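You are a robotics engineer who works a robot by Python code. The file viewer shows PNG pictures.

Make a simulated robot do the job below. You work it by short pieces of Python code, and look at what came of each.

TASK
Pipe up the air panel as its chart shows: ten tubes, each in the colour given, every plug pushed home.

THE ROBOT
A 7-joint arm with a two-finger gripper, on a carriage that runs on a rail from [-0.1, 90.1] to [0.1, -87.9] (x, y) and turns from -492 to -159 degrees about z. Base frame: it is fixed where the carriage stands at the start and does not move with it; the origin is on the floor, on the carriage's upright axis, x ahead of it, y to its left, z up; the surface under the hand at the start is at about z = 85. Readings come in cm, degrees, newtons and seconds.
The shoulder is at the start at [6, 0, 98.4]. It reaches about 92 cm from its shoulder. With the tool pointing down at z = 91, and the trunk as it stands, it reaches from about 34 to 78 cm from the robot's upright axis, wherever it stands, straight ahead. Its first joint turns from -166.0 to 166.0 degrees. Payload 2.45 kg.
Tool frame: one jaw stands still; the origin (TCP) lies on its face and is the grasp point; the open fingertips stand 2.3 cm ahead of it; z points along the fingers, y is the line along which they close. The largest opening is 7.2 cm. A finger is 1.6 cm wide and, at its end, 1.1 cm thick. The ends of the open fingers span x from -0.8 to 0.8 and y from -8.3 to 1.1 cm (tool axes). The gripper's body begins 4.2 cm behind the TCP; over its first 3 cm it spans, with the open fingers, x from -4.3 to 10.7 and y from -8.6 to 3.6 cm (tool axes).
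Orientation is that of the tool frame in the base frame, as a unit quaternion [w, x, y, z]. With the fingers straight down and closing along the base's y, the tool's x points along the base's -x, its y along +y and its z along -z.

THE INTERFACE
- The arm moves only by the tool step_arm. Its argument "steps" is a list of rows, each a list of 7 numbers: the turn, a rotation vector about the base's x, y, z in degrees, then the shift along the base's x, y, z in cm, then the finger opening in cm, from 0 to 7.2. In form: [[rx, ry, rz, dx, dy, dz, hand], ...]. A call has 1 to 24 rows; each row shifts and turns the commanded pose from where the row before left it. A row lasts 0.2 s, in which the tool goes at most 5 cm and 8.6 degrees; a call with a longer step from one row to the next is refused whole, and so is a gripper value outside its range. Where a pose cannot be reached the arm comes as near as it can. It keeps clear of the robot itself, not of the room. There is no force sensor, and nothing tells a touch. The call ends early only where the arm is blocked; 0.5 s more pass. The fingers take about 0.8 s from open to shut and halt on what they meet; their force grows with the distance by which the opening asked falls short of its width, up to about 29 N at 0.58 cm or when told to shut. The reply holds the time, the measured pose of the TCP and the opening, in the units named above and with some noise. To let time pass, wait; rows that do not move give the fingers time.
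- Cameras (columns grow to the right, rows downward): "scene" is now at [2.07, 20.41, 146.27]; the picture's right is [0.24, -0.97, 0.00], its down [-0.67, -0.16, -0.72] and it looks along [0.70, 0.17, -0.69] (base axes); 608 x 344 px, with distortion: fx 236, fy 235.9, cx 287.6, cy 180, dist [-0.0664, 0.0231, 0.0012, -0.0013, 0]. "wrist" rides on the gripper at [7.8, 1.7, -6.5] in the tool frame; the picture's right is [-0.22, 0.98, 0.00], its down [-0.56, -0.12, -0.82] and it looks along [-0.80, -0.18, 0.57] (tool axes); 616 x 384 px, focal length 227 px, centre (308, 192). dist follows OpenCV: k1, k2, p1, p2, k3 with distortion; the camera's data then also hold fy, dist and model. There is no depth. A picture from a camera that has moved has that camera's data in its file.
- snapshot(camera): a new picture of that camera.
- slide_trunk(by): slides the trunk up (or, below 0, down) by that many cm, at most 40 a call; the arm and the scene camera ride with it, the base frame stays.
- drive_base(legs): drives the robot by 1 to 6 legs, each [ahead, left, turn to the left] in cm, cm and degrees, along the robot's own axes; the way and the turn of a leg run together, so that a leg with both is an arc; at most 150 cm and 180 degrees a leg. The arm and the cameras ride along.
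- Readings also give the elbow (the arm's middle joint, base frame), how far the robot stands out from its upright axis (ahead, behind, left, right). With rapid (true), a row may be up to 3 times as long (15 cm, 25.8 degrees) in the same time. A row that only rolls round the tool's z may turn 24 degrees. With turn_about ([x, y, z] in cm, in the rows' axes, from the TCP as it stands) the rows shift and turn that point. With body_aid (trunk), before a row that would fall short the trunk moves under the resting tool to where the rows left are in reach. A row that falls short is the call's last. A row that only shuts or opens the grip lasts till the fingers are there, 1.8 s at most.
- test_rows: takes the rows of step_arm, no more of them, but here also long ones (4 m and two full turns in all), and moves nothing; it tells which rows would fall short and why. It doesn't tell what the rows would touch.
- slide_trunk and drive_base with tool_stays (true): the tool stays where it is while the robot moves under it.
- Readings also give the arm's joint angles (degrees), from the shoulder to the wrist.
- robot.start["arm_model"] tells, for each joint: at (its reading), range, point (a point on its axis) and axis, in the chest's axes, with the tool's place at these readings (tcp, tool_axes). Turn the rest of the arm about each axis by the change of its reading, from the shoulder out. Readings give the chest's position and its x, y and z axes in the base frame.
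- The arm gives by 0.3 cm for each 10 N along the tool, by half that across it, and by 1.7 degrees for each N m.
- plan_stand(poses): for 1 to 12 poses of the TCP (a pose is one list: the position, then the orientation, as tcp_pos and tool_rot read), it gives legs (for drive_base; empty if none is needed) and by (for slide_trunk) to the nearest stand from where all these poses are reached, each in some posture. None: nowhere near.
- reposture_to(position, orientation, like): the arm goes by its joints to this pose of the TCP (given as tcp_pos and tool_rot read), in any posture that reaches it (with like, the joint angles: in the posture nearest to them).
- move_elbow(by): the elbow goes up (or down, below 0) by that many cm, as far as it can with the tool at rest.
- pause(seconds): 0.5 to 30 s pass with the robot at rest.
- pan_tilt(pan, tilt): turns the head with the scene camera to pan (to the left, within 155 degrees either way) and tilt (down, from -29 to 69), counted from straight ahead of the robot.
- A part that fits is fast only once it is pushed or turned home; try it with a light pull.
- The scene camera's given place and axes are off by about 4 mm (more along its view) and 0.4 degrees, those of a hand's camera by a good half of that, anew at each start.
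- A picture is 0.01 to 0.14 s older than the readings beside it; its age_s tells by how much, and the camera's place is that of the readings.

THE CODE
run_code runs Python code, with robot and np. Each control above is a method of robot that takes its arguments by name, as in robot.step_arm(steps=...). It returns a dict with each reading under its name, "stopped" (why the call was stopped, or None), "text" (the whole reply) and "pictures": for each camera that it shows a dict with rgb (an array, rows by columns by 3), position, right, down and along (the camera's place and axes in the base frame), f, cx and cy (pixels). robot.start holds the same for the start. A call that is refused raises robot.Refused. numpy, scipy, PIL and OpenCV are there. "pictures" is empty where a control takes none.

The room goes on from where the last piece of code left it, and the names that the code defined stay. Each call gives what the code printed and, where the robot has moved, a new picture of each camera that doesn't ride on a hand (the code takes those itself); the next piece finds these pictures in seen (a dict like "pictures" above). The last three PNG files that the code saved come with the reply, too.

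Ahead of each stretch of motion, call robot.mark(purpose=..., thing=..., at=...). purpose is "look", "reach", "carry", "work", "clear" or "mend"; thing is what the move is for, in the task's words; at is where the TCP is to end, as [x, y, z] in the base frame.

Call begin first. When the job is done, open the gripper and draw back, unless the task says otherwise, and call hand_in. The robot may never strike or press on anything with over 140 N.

Request:
begin()

```text
The code runs in /workdir/runs/start0.
time: 0.0
tcp_pos: [46.2, -8.21, 124.67]
tool_rot: [0.0, 0.0, 1.0, 0.0]
width: 7.22
joint angles: [8.9, 7.1, -3.2, 81.4, -36.0, 111.6, -48.4]
elbow: [14.48, -1.45, 138.24]
trunk travel left (down, up): [-46.7, 12.3]
robot x, y, heading: [0.11, 0.12, -0.1]
stands out: [52.7, 22.8, 111.2, 108.9]
chest position: [0.01, -0.12, 98.48]
chest axes: [[1.0, 0.0, 0.0], [0.0, 1.0, 0.0], [0.0, 0.0, 1.0]]
head pan, tilt: [13.6, 44.0]
at 0 s; pictures: scene
```

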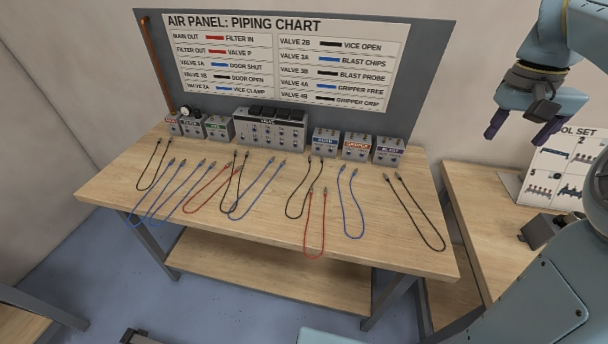

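```python
import cv2, json
from PIL import Image
print(robot.start.keys())
for k,v in robot.start.items():
    if k!='pictures': print(k, v)
p=robot.start['pictures']['scene']
print({k:v for k,v in p.items() if k!='rgb'})
im=Image.fromarray(p['rgb']); im.resize((1824,1032),Image.LANCZOS).save('s0.png')
r=robot.snapshot(camera='wrist')
w=r['pictures']['wrist']
print({k:v for k,v in w.items() if k!='rgb'})
Image.fromarray(w['rgb']).resize((1232,768),Image.LANCZOS).save('w0.png')
```

```text
dict_keys(['stopped', 'text', 'time', 'tcp_pos', 'tool_rot', 'width', 'joint angles', 'elbow', 'trunk travel left (down, up)', 'robot x, y, heading', 'stands out', 'chest position', 'chest axes', 'head pan, tilt', 'pictures', 'arm_model'])
stopped None
text time: 0.0
tcp_pos: [46.2, -8.21, 124.67]
tool_rot: [0.0, 0.0, 1.0, 0.0]
width: 7.22
joint angles: [8.9, 7.1, -3.2, 81.4, -36.0, 111.6, -48.4]
elbow: [14.48, -1.45, 138.24]
trunk travel left (down, up): [-46.7, 12.3]
robot x, y, heading: [0.11, 0.12, -0.1]
stands out: [52.7, 22.8, 111.2, 108.9]
chest position: [0.01, -0.12, 98.48]
chest axes: [[1.0, 0.0, 0.0], [0.0, 1.0, 0.0], [0.0, 0.0, 1.0]]
head pan, tilt: [13.6, 44.0]
time 0.0
tcp_pos [46.2, -8.21, 124.67]
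tool_rot [0.0, 0.0, 1.0, 0.0]
width 7.22
joint angles [8.9, 7.1, -3.2, 81.4, -36.0, 111.6, -48.4]
elbow [14.48, -1.45, 138.24]
trunk travel left (down, up) [-46.7, 12.3]
robot x, y, heading [0.11, 0.12, -0.1]
stands out [52.7, 22.8, 111.2, 108.9]
chest position [0.01, -0.12, 98.48]
chest axes [[1.0, 0.0, 0.0], [0.0, 1.0, 0.0], [0.0, 0.0, 1.0]]
head pan, tilt [13.6, 44.0]
arm_model {'at': [8.88, 7.06, -3.15, 81.44, -35.98, 111.63, -48.36], 'range': [[-164.0, 164.0], [-84.0, 118.0], [-147.0, 147.0], [2.0, 147.0], [-164.0, 164.0], [-164.0, 164.0], [-172.0, 172.0]], 'point': [[6.0, 0.0, -16.84], [6.0, 0.0, 0.0], [7.48, -0.23, 12.08], [14.65, -1.56, 39.81], [24.7, -3.67, 43.91], [46.25, -8.26, 44.49], [46.25, -8.26, 37.49]], 'axis': [[0.0, 0.0, -1.0], [0.1544, 0.988, 0.0], [0.1215, -0.019, 0.9924], [0.2082, 0.9781, -0.0068], [0.9778, -0.2079, 0.0262], [0.6473, 0.5752, -0.5002], [0.0, -0.0001, -1.0]], 'slides': [False, False, False, False, False, False, False], 'tcp': [46.25, -8.26, 26.33], 'tool_axes': [[-1.0, 0.0001, 0.0], [0.0001, 1.0, -0.0001], [0.0, -0.0001, -1.0]]}
{'position': array([  2.07,  20.41, 146.27]), 'right': array([ 0.2354, -0.9719,  0.    ]), 'down': array([-0.6747, -0.1634, -0.7197]), 'along': array([ 0.6995,  0.1695, -0.6942]), 'f': 236.0, 'cx': 287.6, 'cy': 180.0, 'fy': 235.9, 'dist': array([-0.0664,  0.0231,  0.0012, -0.0013,  0.    ]), 'model': 'radial', 'age_s': 0.046}
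{'position': array([ 38.61,  -6.65, 131.18]), 'right': array([ 0.2168,  0.9762, -0.0014]), 'down': array([ 0.5599, -0.1232,  0.8193]), 'along': array([ 0.7996, -0.1785, -0.5733]), 'f': 226.8, 'cx': 308.0, 'cy': 192.0, 'age_s': 0.04}
at 0 s; pictures: s0.png, w0.png
```

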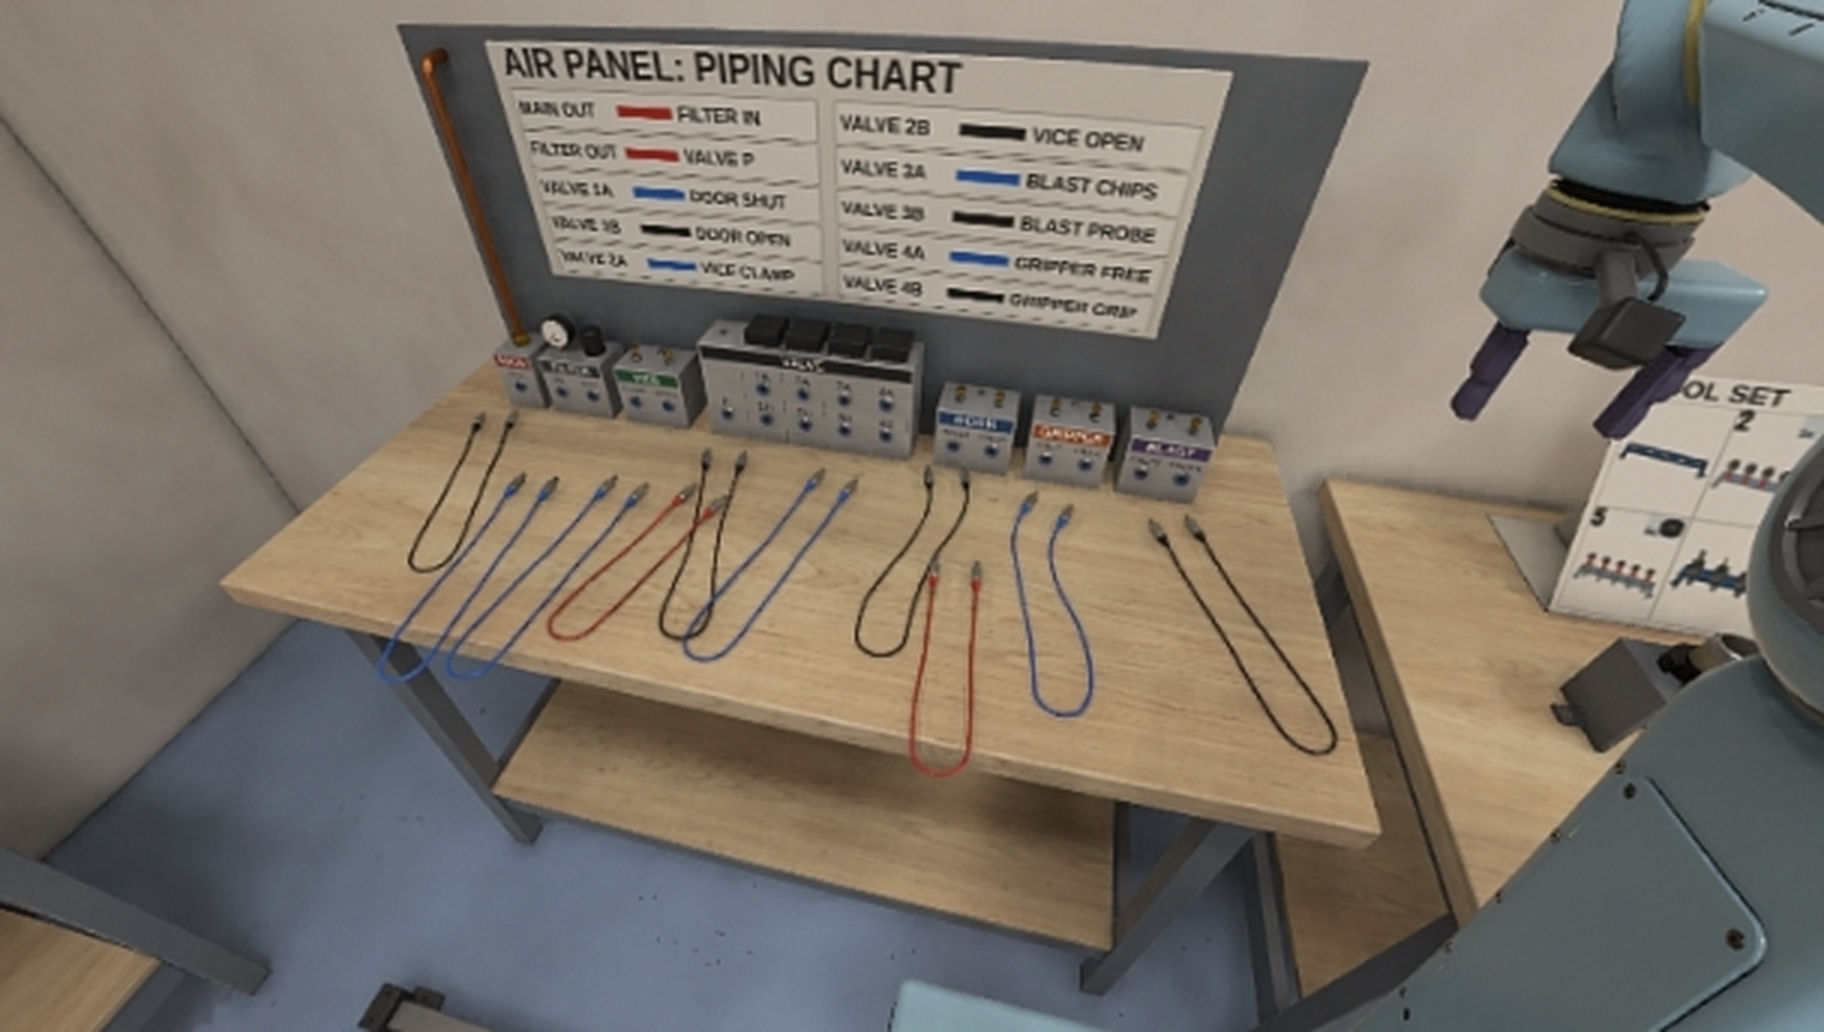

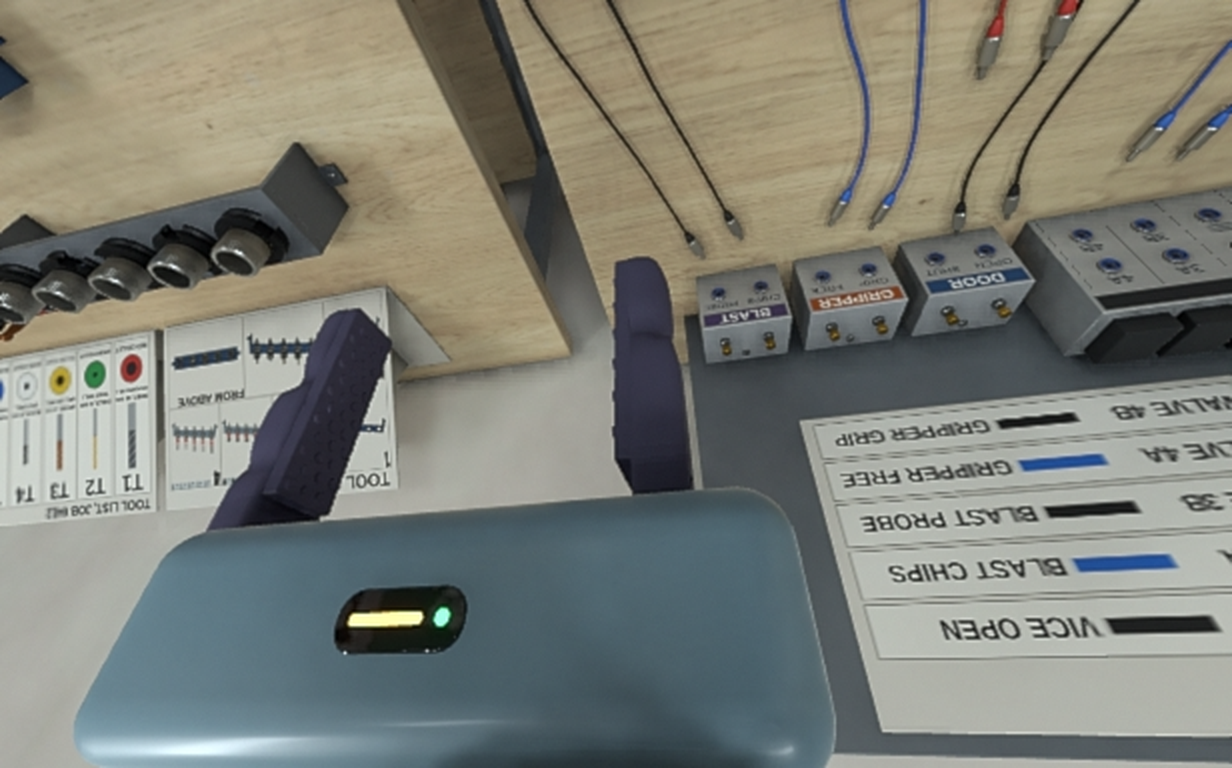

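```python
from scipy.spatial.transform import Rotation as Rot
from scipy.optimize import least_squares
import time
np.set_printoptions(precision=2,suppress=True,linewidth=160)
def KD(p):
    K=np.array([[p['f'],0,p['cx']],[0,p.get('fy',p['f']),p['cy']],[0,0,1.]])
    return K,np.array(p.get('dist',np.zeros(5)),float)
def Rc(p): return np.array([p['right'],p['down'],p['along']]).T
def ray(p,uv):
    K,D=KD(p); n=cv2.undistortPoints(np.array(uv,float).reshape(-1,1,2),K,D).reshape(2)
    d=Rc(p)@np.array([n[0],n[1],1]); return np.array(p['position'],float),d/np.linalg.norm(d)
def onz(p,uv,z):
    o,d=ray(p,uv); return o+d*(z-o[2])/d[2]
def onx(p,uv,x):
    o,d=ray(p,uv); return o+d*(x-o[0])/d[0]
def proj(p,X):
    X=np.atleast_2d(np.array(X,float)); K,D=KD(p)
    c=(X-p['position'])@Rc(p)
    uv,_=cv2.projectPoints(c,np.zeros(3),np.zeros(3),K,D); return uv.reshape(-1,2).squeeze()
def tri(obs):
    A=np.zeros((3,3));b=np.zeros(3)
    for p,uv in obs:
        o,d=ray(p,uv);M=np.eye(3)-np.outer(d,d);A+=M;b+=M@o
    X=np.linalg.solve(A,b)
    return X,[np.round(proj(p,X)-uv,1) for p,uv in obs]
def snap(cam,n=1):
    ps=[robot.snapshot(camera=cam)['pictures'][cam] for i in range(n)]
    q=dict(ps[-1]); q['rgb']=np.mean([a['rgb'].astype(float) for a in ps],0).round().astype(np.uint8)
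    for k in ['position','right','down','along']: q[k]=np.mean([a[k] for a in ps],0)
    return q
def crop(p,box,s,name,rot=False,marks=None,grid=True):
    x0,y0,x1,y1=box
    rgb=p['rgb'] if isinstance(p,dict) else p
    im=cv2.resize(rgb[y0:y1,x0:x1],None,fx=s,fy=s,interpolation=cv2.INTER_CUBIC).copy()
    if marks is not None:
        for m in np.atleast_2d(marks):
            c=(int(round((m[0]-x0+.5)*s-.5)),int(round((m[1]-y0+.5)*s-.5)))
            cv2.drawMarker(im,c,(0,255,0),cv2.MARKER_CROSS,9,1)
    if rot: im=im[::-1,::-1].copy()
    elif grid:
        st=10 if s>=5 else 20
        for x in range((x0//st+1)*st,x1,st):
            X=int((x-x0+.5)*s); cv2.line(im,(X,0),(X,8),(255,255,0),1); cv2.putText(im,str(x),(X-12,20),0,.38,(255,255,0),1)
        for y in range((y0//st+1)*st,y1,st):
            Y=int((y-y0+.5)*s); cv2.line(im,(0,Y),(8,Y),(255,255,0),1); cv2.putText(im,str(y),(10,Y+4),0,.38,(255,255,0),1)
    Image.fromarray(im).save(name)
S0=snap('scene',8); W0=snap('wrist',8)
crop(S0,(150,95,320,185),10,'a.png')
crop(S0,(290,110,430,210),10,'b.png')
crop(W0,(330,0,616,195),6,'c.png')
for uv in [(74,194),(459,277),(422,146),(166,122)]: print(onz(S0,uv,85))
```

```text
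[ 38.39 109.51  85.  ]
[ 38.16 -18.44  85.  ]
[ 99.71 -18.5   85.  ]
[ 91.   106.39  85.  ]
at 0 s; pictures: a.png, b.png, c.png
```

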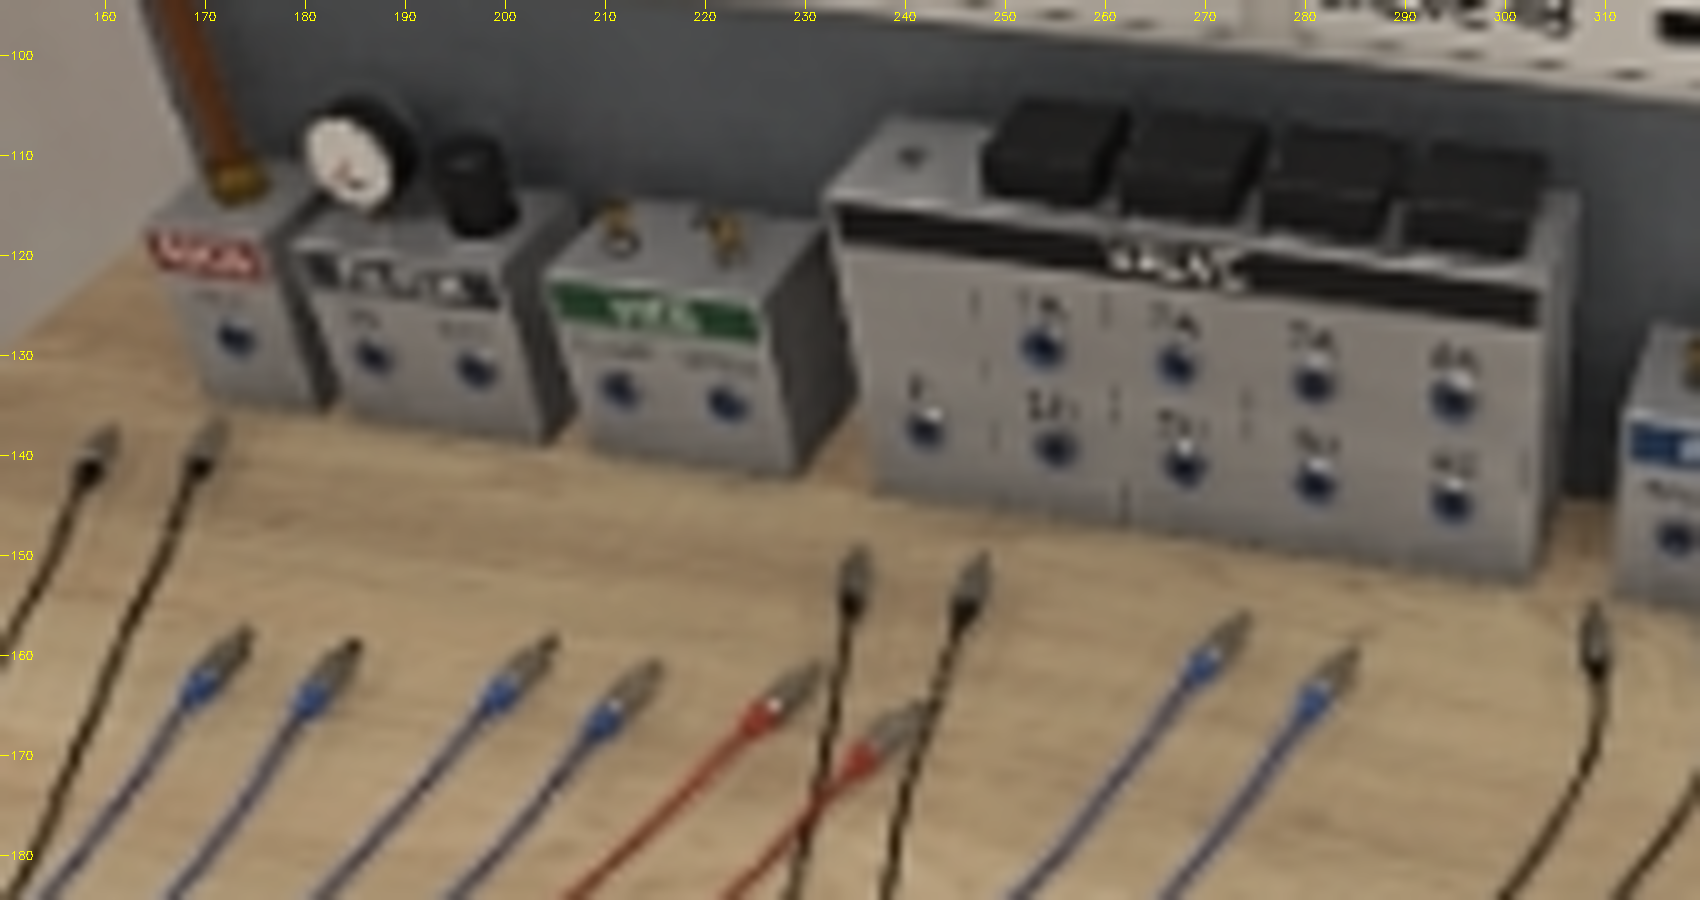

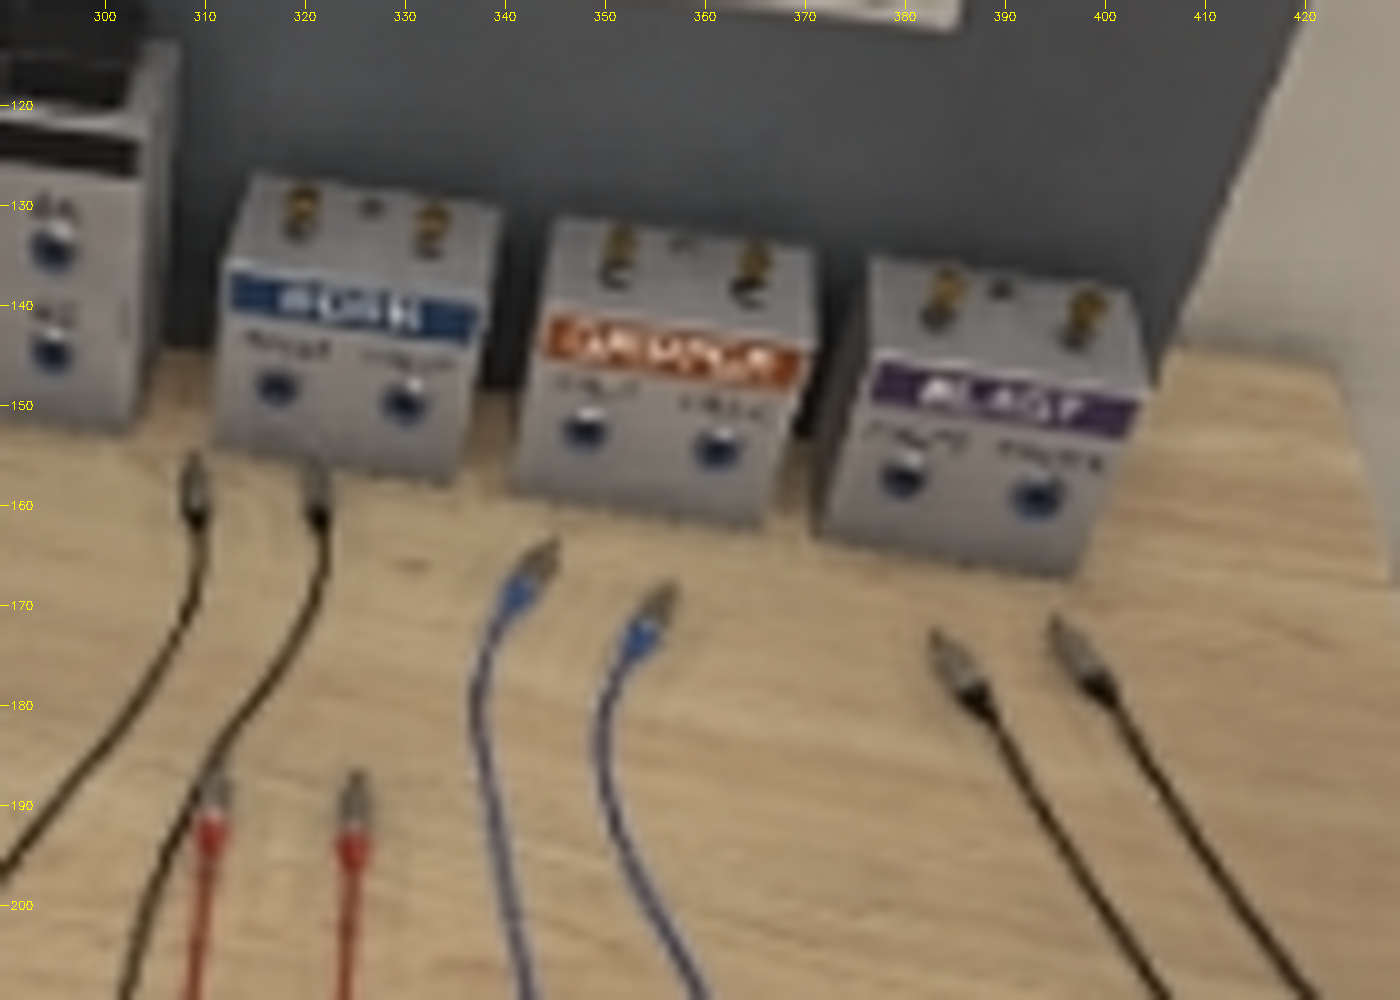

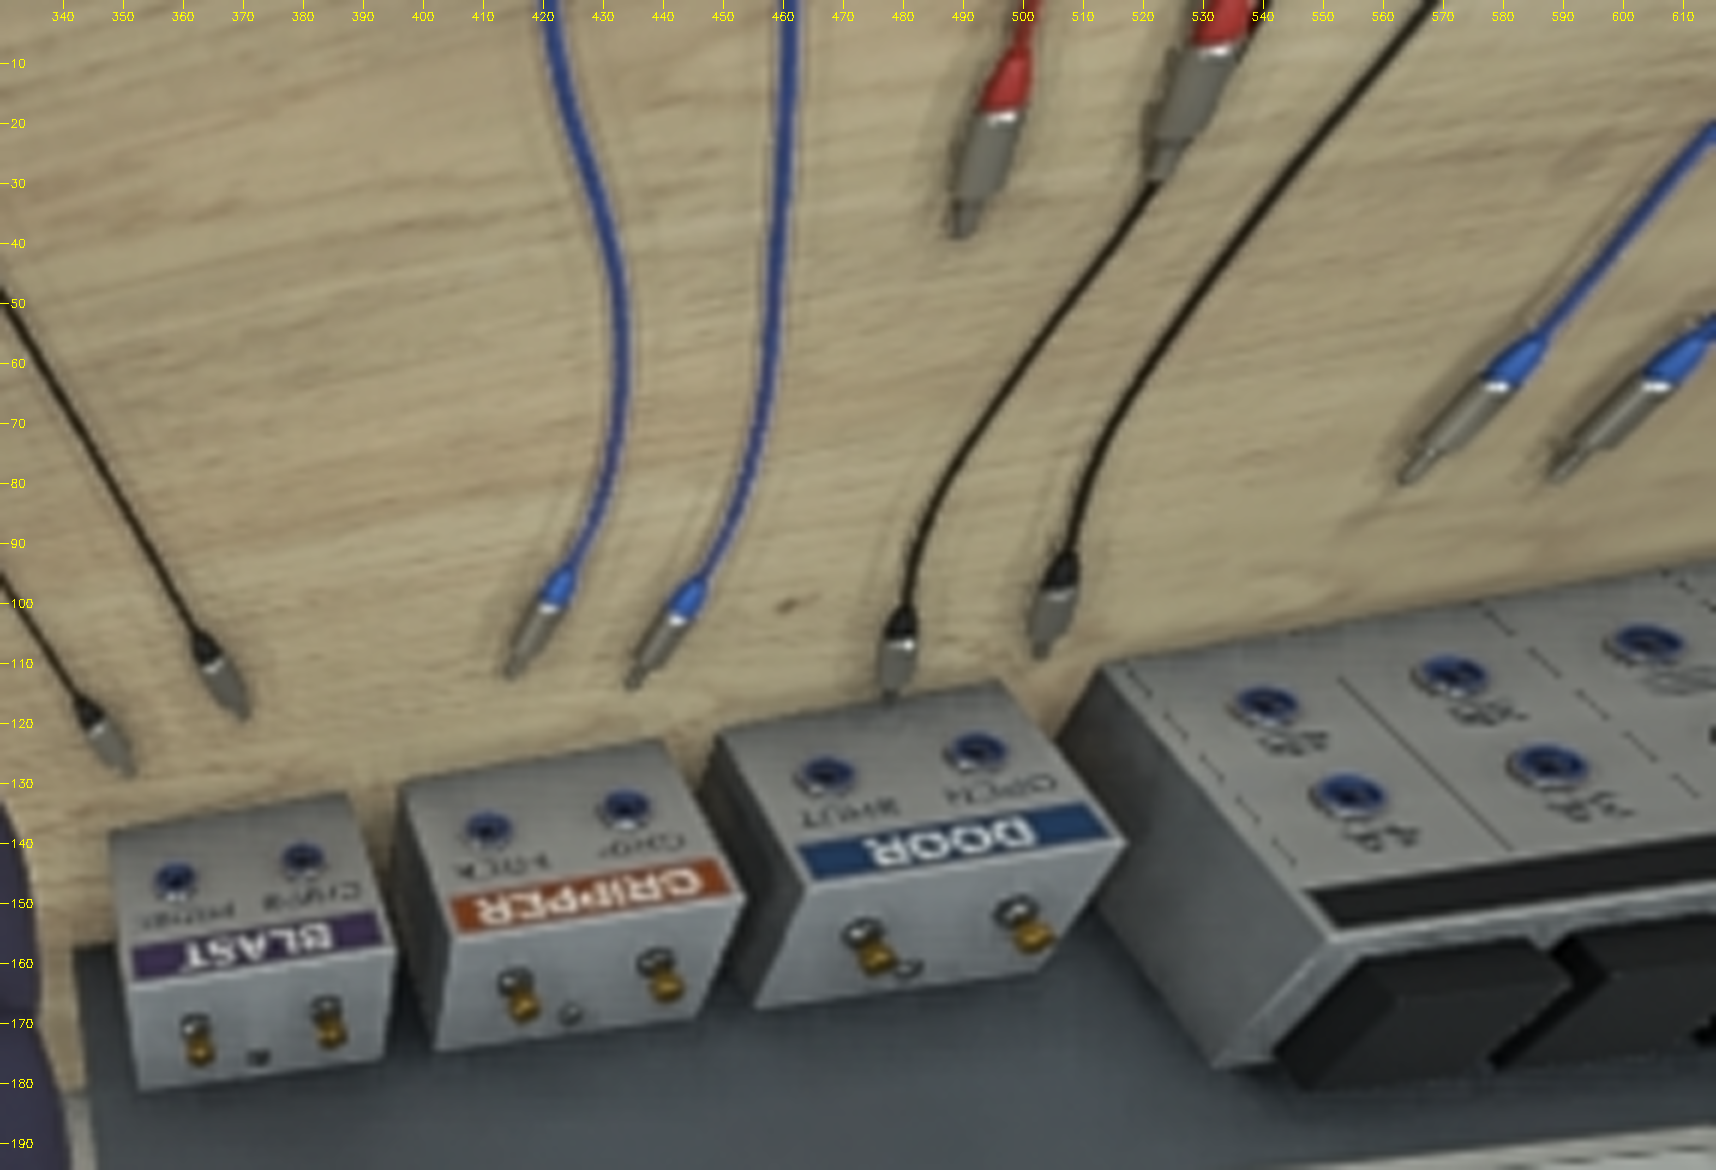

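```python
obs={'PROBE':((358.9,146.1),(393.2,159.1)),'CHIPS':((379.8,142.9),(379.9,157.5)),'FREE':((410.9,137.7),(361.2,154.5)),'GRIP':((433.6,134.1),(347.9,152.6)),
'SHUT':((467.2,128.7),(329.9,149.9)),'DOPEN':((492.4,124.6),(317.2,148.1)),'4B':((540.5,117.1),(294.8,144.7)),'4A':((554.4,132.1),(294.9,134.4)),'3B':((571.4,112.1),(281.1,142.9)),'3A':((587.7,127.2),(280.9,132.9)),'2B':((603.7,106.6),(268,141.2)),
'knot':((460.7,100.3),(330.8,166.1)),'redtip':((489.3,39.3),(325.3,186.3)),'redcol':((496.2,18.3),(324.9,192.6)),
'doorTL':((517.3,139.8),(311.8,136.0)),'valveTR':((551.5,155.8),(303.8,121.5)),'valveBR':((513.3,110),(302.7,152.5))}
for k,(w,s) in obs.items():
    print(k,*tri([(W0,w),(S0,s)]))
# top-down rectified view
def topdown(p,z,xr,yr,s):
    xs=np.arange(xr[1],xr[0],-1/s); ys=np.arange(yr[1],yr[0],-1/s)
    G=np.stack(list(np.meshgrid(xs,ys,indexing='ij'))+[np.full((len(xs),len(ys)),z)],-1)
    uv=proj(p,G.reshape(-1,3)).reshape(len(xs),len(ys),2).astype(np.float32)
    im=cv2.remap(p['rgb'],uv[...,0],uv[...,1],cv2.INTER_CUBIC)
    st=10 if s<20 else (5 if s<40 else 1)
    for x in range(int(np.ceil(xr[0]/st))*st,int(xr[1])+1,st):
        Y=int((xr[1]-x)*s); cv2.line(im,(0,Y),(10,Y),(255,255,0),1); cv2.putText(im,str(x),(12,Y+4),0,.45,(255,255,0),1)
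    for y in range(int(np.ceil(yr[0]/st))*st,int(yr[1])+1,st):
        X=int((yr[1]-y)*s); cv2.line(im,(X,0),(X,10),(255,255,0),1); cv2.putText(im,str(y),(X-10,24),0,.45,(255,255,0),1)
    return im
Image.fromarray(topdown(S0,85.3,(25,100),(-22,112),13)).save('t.png')
```

```text
PROBE [80.31 -2.88 89.37] [array([0.3, 0.4]), array([0.1, 0.3])]
CHIPS [80.44  2.16 89.17] [array([0.1, 0.1]), array([0. , 0.1])]
FREE [80.33  9.42 89.27] [array([0.2, 0.4]), array([0.1, 0.3])]
GRIP [80.57 14.62 89.04] [array([0.3, 0.5]), array([0.1, 0.3])]
SHUT [80.49 21.83 89.11] [array([0.3, 0.6]), array([0.1, 0.4])]
DOPEN [80.42 26.99 89.14] [array([0.3, 0.6]), array([0. , 0.4])]
4B [80.3  36.29 89.3 ] [array([0.4, 0.7]), array([0. , 0.4])]
4A [80.4  36.37 94.17] [array([0.5, 0.9]), array([0. , 0.5])]
3B [80.4  42.15 89.16] [array([0.4, 0.7]), array([0. , 0.4])]
3A [80.38 42.14 94.09] [array([0.3, 0.6]), array([0. , 0.3])]
2B [80.27 47.81 89.17] [array([0.5, 0.7]), array([0. , 0.4])]
knot [75.44 20.41 85.01] [array([0.3, 0.5]), array([0.1, 0.3])]
redtip [62.81 21.12 85.78] [array([0.6, 0.8]), array([0.2, 0.5])]
redcol [59.53 20.86 85.93] [array([0.7, 1. ]), array([0.2, 0.5])]
doorTL [80.74 29.65 94.39] [array([0.2, 0.4]), array([0. , 0.2])]
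valveTR [80.9  33.13 99.97] [array([0.8, 1.6]), array([0. , 0.9])]
valveBR [80.43 32.81 85.67] [array([0.6, 1.1]), array([0.1, 0.7])]
at 0 s; pictures: t.png
```

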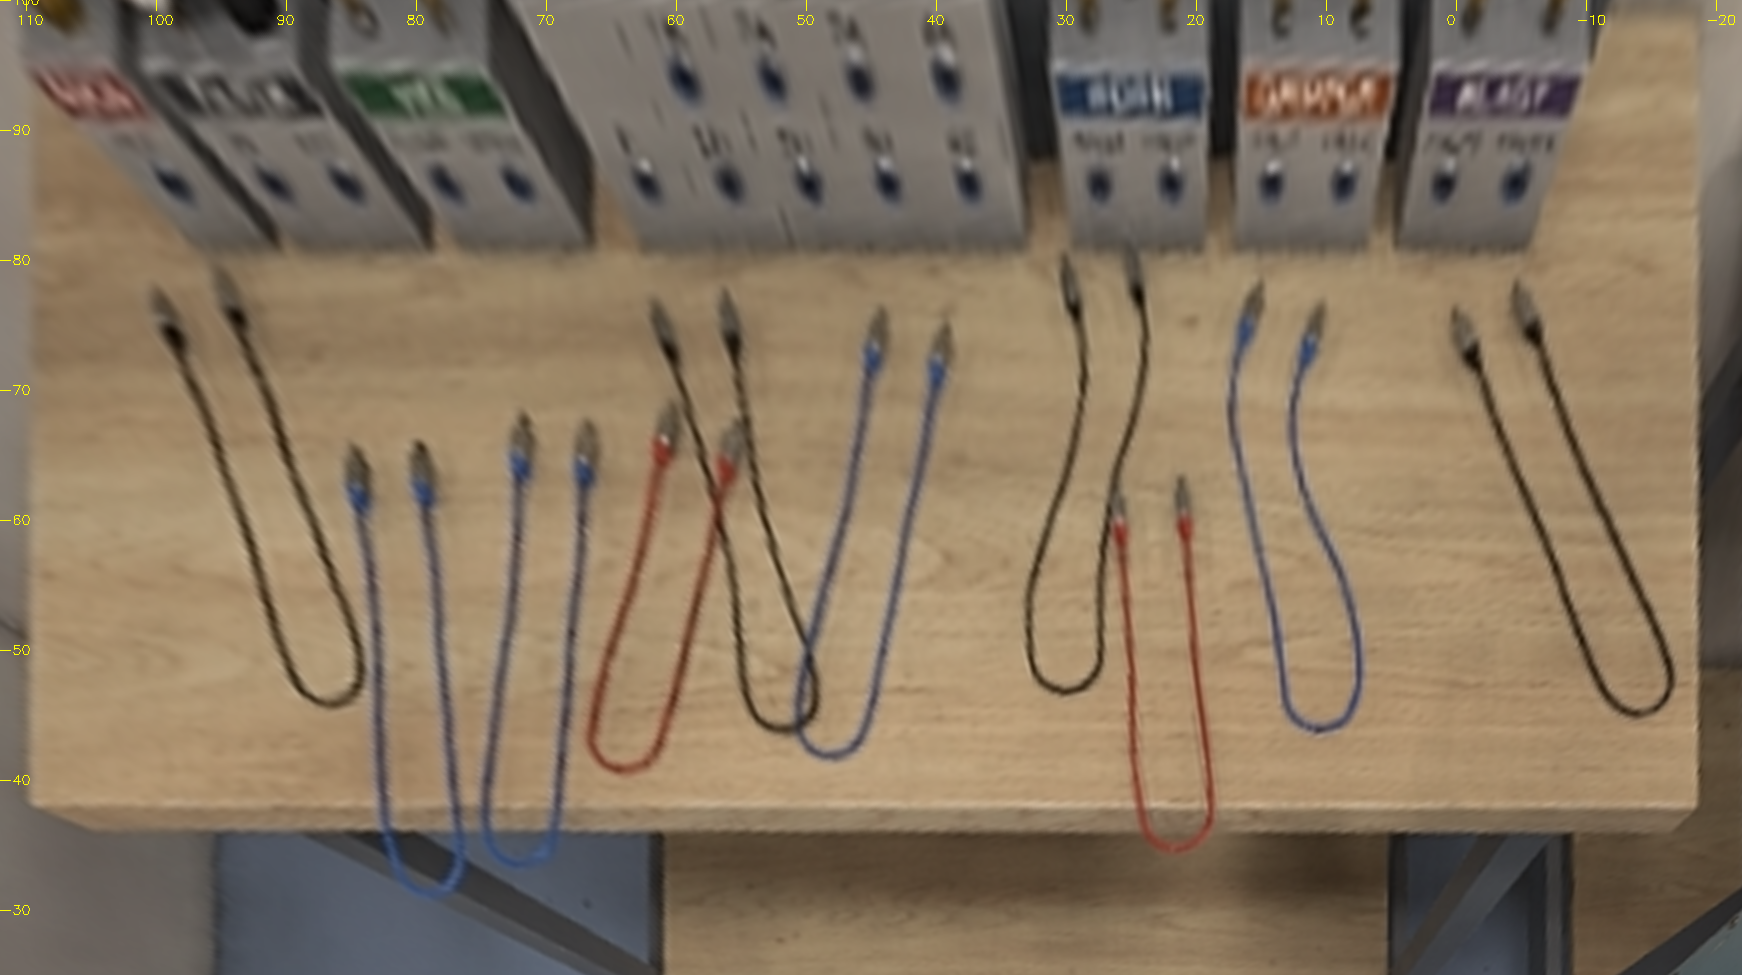

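```python
crop(W0,(80,110,370,290),6,'a.png')
crop(S0,(470,30,608,160),9,'b.png')
R0=np.diag([-1.,1,-1])
def RT(yaw=0,tilt=25,roll=0):
    return (Rot.from_euler('z',yaw,degrees=True)*Rot.from_euler('y',-tilt,degrees=True)).as_matrix()@R0 if roll==0 else (Rot.from_euler('z',yaw,degrees=True)*Rot.from_euler('x',roll,degrees=True)*Rot.from_euler('y',-tilt,degrees=True)).as_matrix()@R0
def q2R(q): return Rot.from_quat([q[1],q[2],q[3],q[0]]).as_matrix()
def R2q(R):
    q=Rot.from_matrix(R).as_quat(); return [q[3],q[0],q[1],q[2]]
rs=[robot.snapshot(camera='wrist') for i in range(6)]
print(rs[0].keys())
for r in rs: print(r.get('tcp_pos'),r.get('tool_rot'),r['pictures']['wrist']['position'],r['pictures']['wrist']['along'].round(4).tolist())
for y in [-30,-25,-15,0,15,25,30]:
    d=np.array([78.3,y,91.])-np.array([46.2,-8.21,124.67])
    t=robot.test_rows(steps=[[0,-25,0,*d,2.5]])
    print(y,t['text'])
for n,uv in {'MAIN':(172.7,127.9),'FIN':(186.4,129.8),'FOUT':(196.6,131),'CLAMP':(211.2,133),'VOPEN':(221.7,134.4),'P':(241.6,137),'1B':(254.6,139),'1A':(253.3,129),'2A':(267.2,130.7),'2B':(267.9,140.9)}.items(): print(n,onx(S0,uv,80.4))
```

```text
dict_keys(['stopped', 'text', 'taken', 'pictures'])
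None None [ 38.61  -6.65 131.18] [0.7996, -0.1785, -0.5733]
None None [ 38.61  -6.65 131.18] [0.7996, -0.1785, -0.5733]
None None [ 38.61  -6.65 131.18] [0.7996, -0.1785, -0.5733]
None None [ 38.61  -6.65 131.18] [0.7996, -0.1785, -0.5733]
None None [ 38.61  -6.65 131.18] [0.7996, -0.1785, -0.5733]
None None [ 38.61  -6.65 131.18] [0.7996, -0.1785, -0.5733]
-30 every row is in reach
-25 every row is in reach
-15 every row is in reach
0 every row is in reach
15 every row is in reach
25 every row is in reach
30 every row is in reach
MAIN [80.4  93.66 89.53]
FIN [80.4  86.52 89.48]
FOUT [80.4  81.3  89.56]
CLAMP [80.4  74.08 89.53]
VOPEN [80.4  69.01 89.53]
P [80.4  59.69 89.58]
1B [80.4  53.8  89.47]
1A [80.4  53.88 94.37]
2A [80.4  47.9  94.42]
2B [80.4  47.9  89.44]
at 0 s; pictures: scene, a.png, b.png
```

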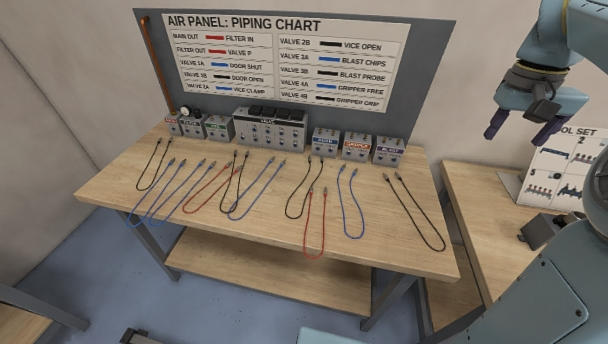

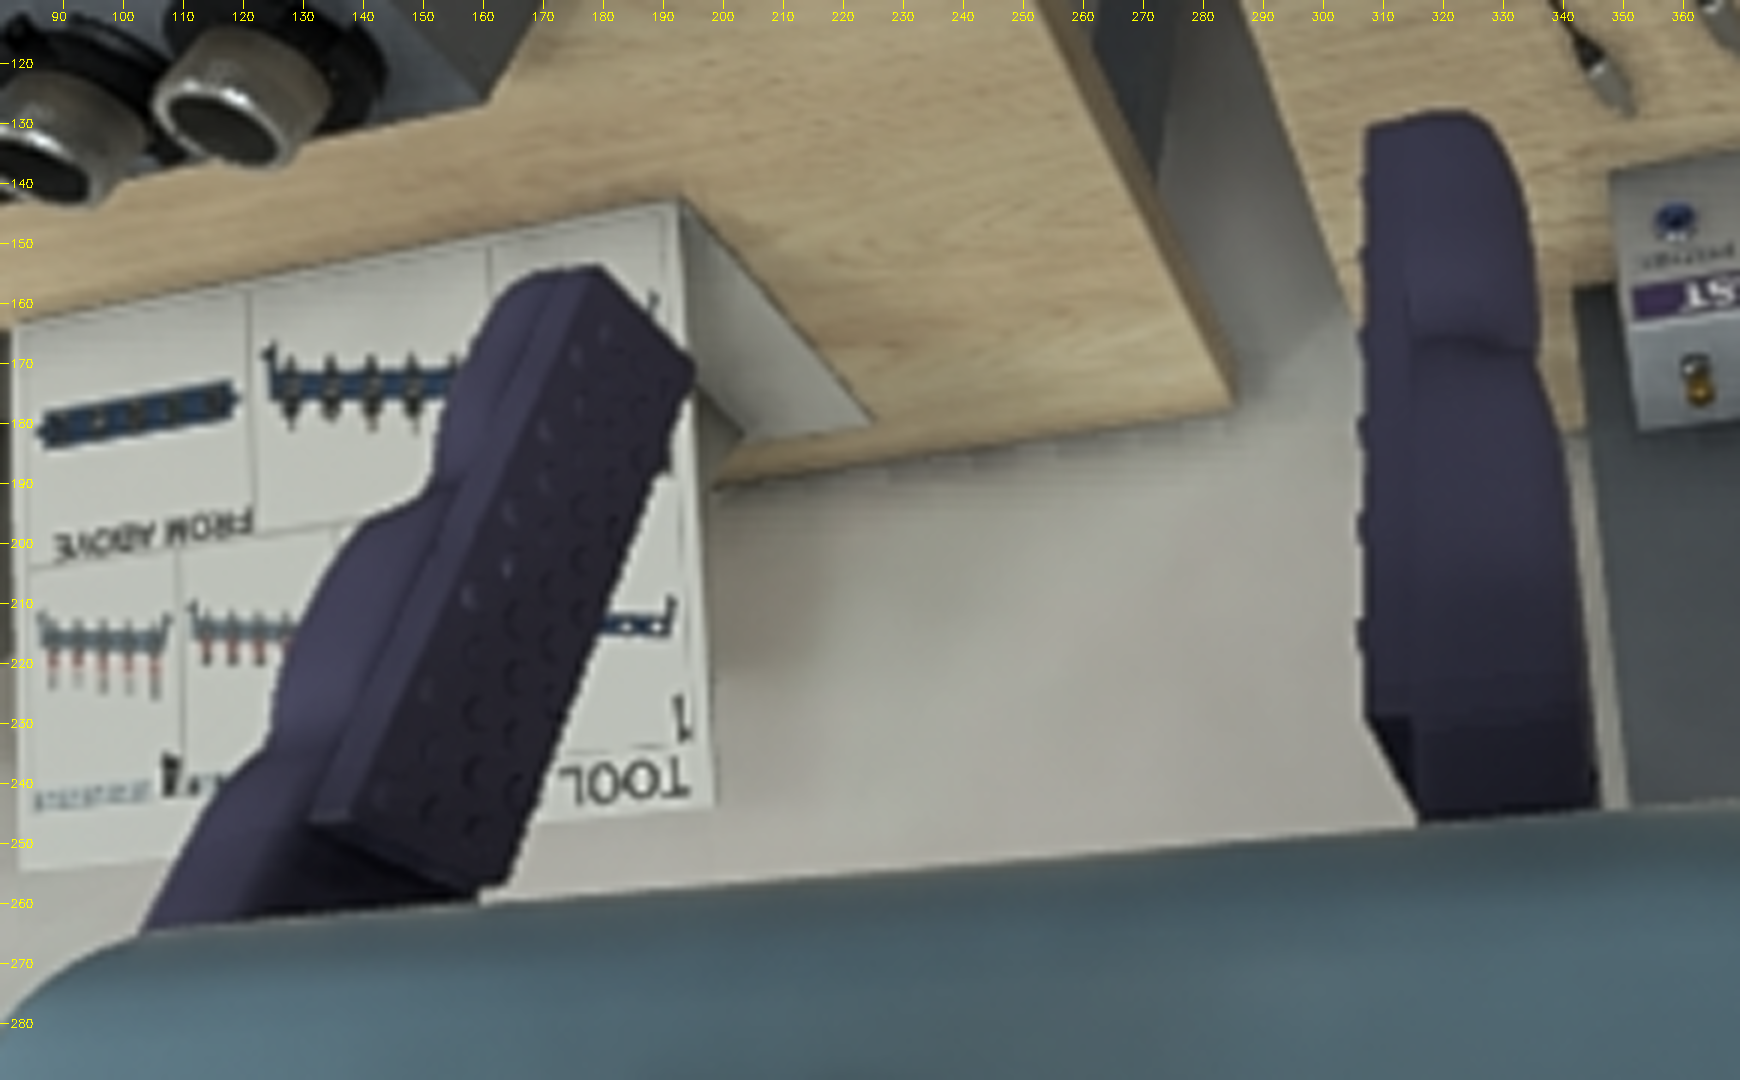

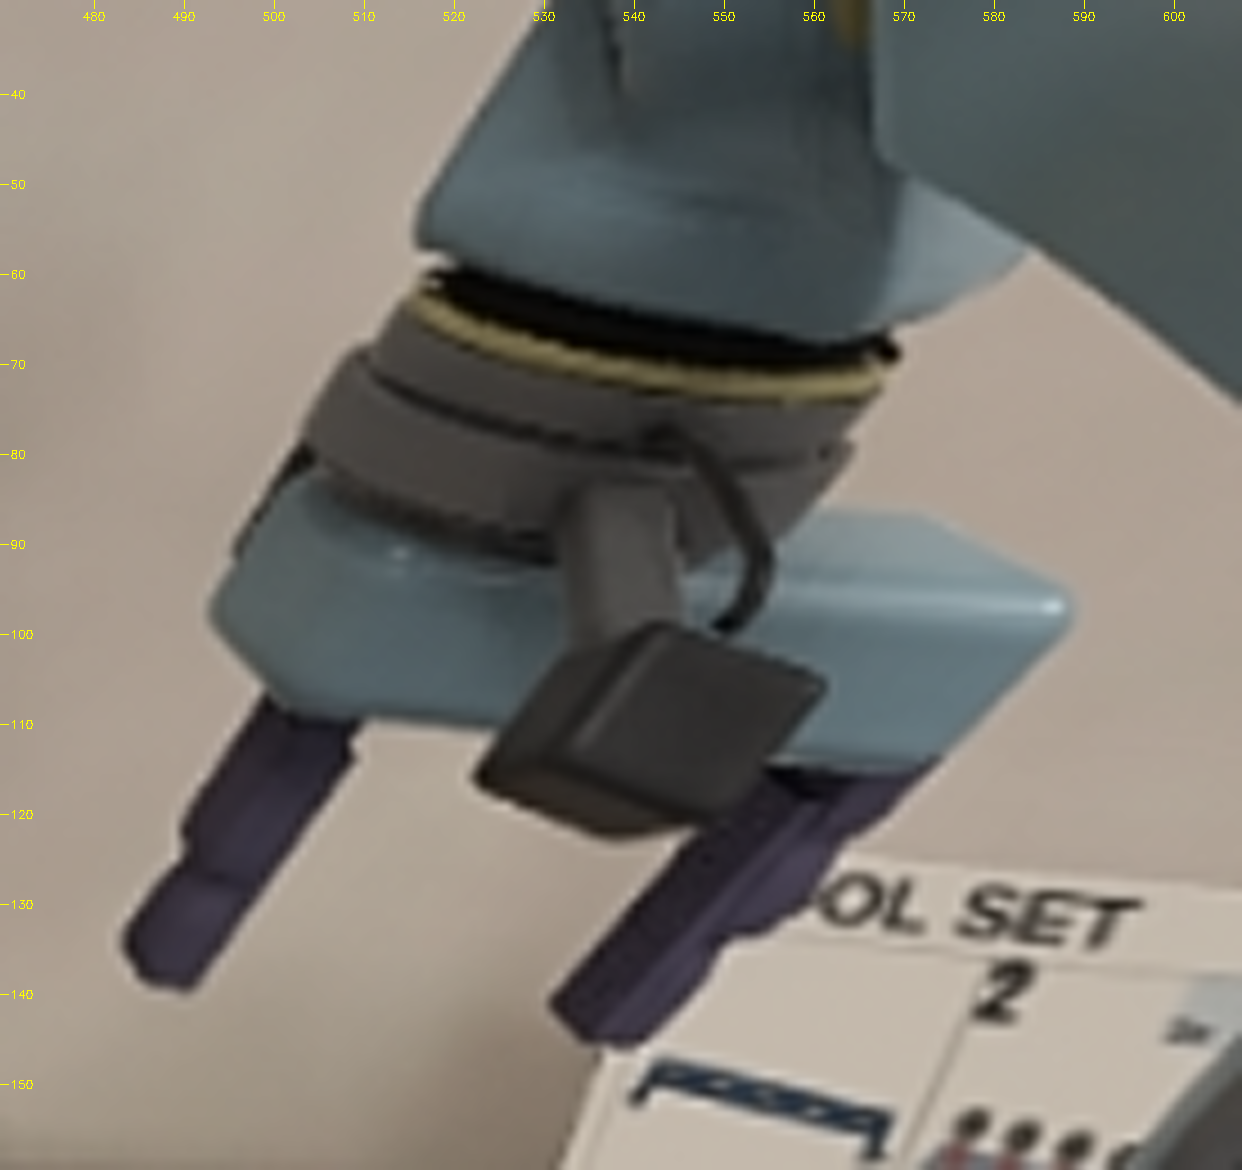

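```python
Rt0=q2R(robot.start['tool_rot']); t0=np.array(robot.start['tcp_pos'])
camT=Rt0.T@(W0['position']-t0); camR=Rt0.T@Rc(W0); print(camT,camR.round(4).tolist())
pts=np.array([[.8,0,2.3],[.8,-7.22,2.3],[-.8,-7.22,2.3],[.8,-7.22,-2.3],[.8,0,-2.3],[-.8,-7.22,-2.3],[-.8,0,2.3]])
uv=proj(W0,pts@Rt0.T+t0); print(uv)
crop(W0,(120,120,350,270),8,'a.png',marks=uv)
a=np.linspace(0,2*np.pi,24)
P=[[4.3*np.cos(t),4.3*np.sin(t),-6.6] for t in a]+[[x,y,z] for x in(-2.3,2.3) for y in (-8.6,3.6) for z in (-4.2,-6.5)]+pts.tolist()+[camT.tolist()]
crop(S0,(470,30,608,160),9,'b.png',marks=proj(S0,np.array(P)@Rt0.T+t0))
```

```text
[ 7.59  1.56 -6.51] [[-0.2168, -0.5599, -0.7996], [0.9762, -0.1232, -0.1785], [0.0014, -0.8193, 0.5733]]
[[307.19 124.03]
 [174.59 148.05]
 [193.3  167.51]
 [137.04 226.57]
 [306.75 207.21]
 [164.87 241.44]
 [313.81 148.13]]
at 0 s; pictures: a.png, b.png
```

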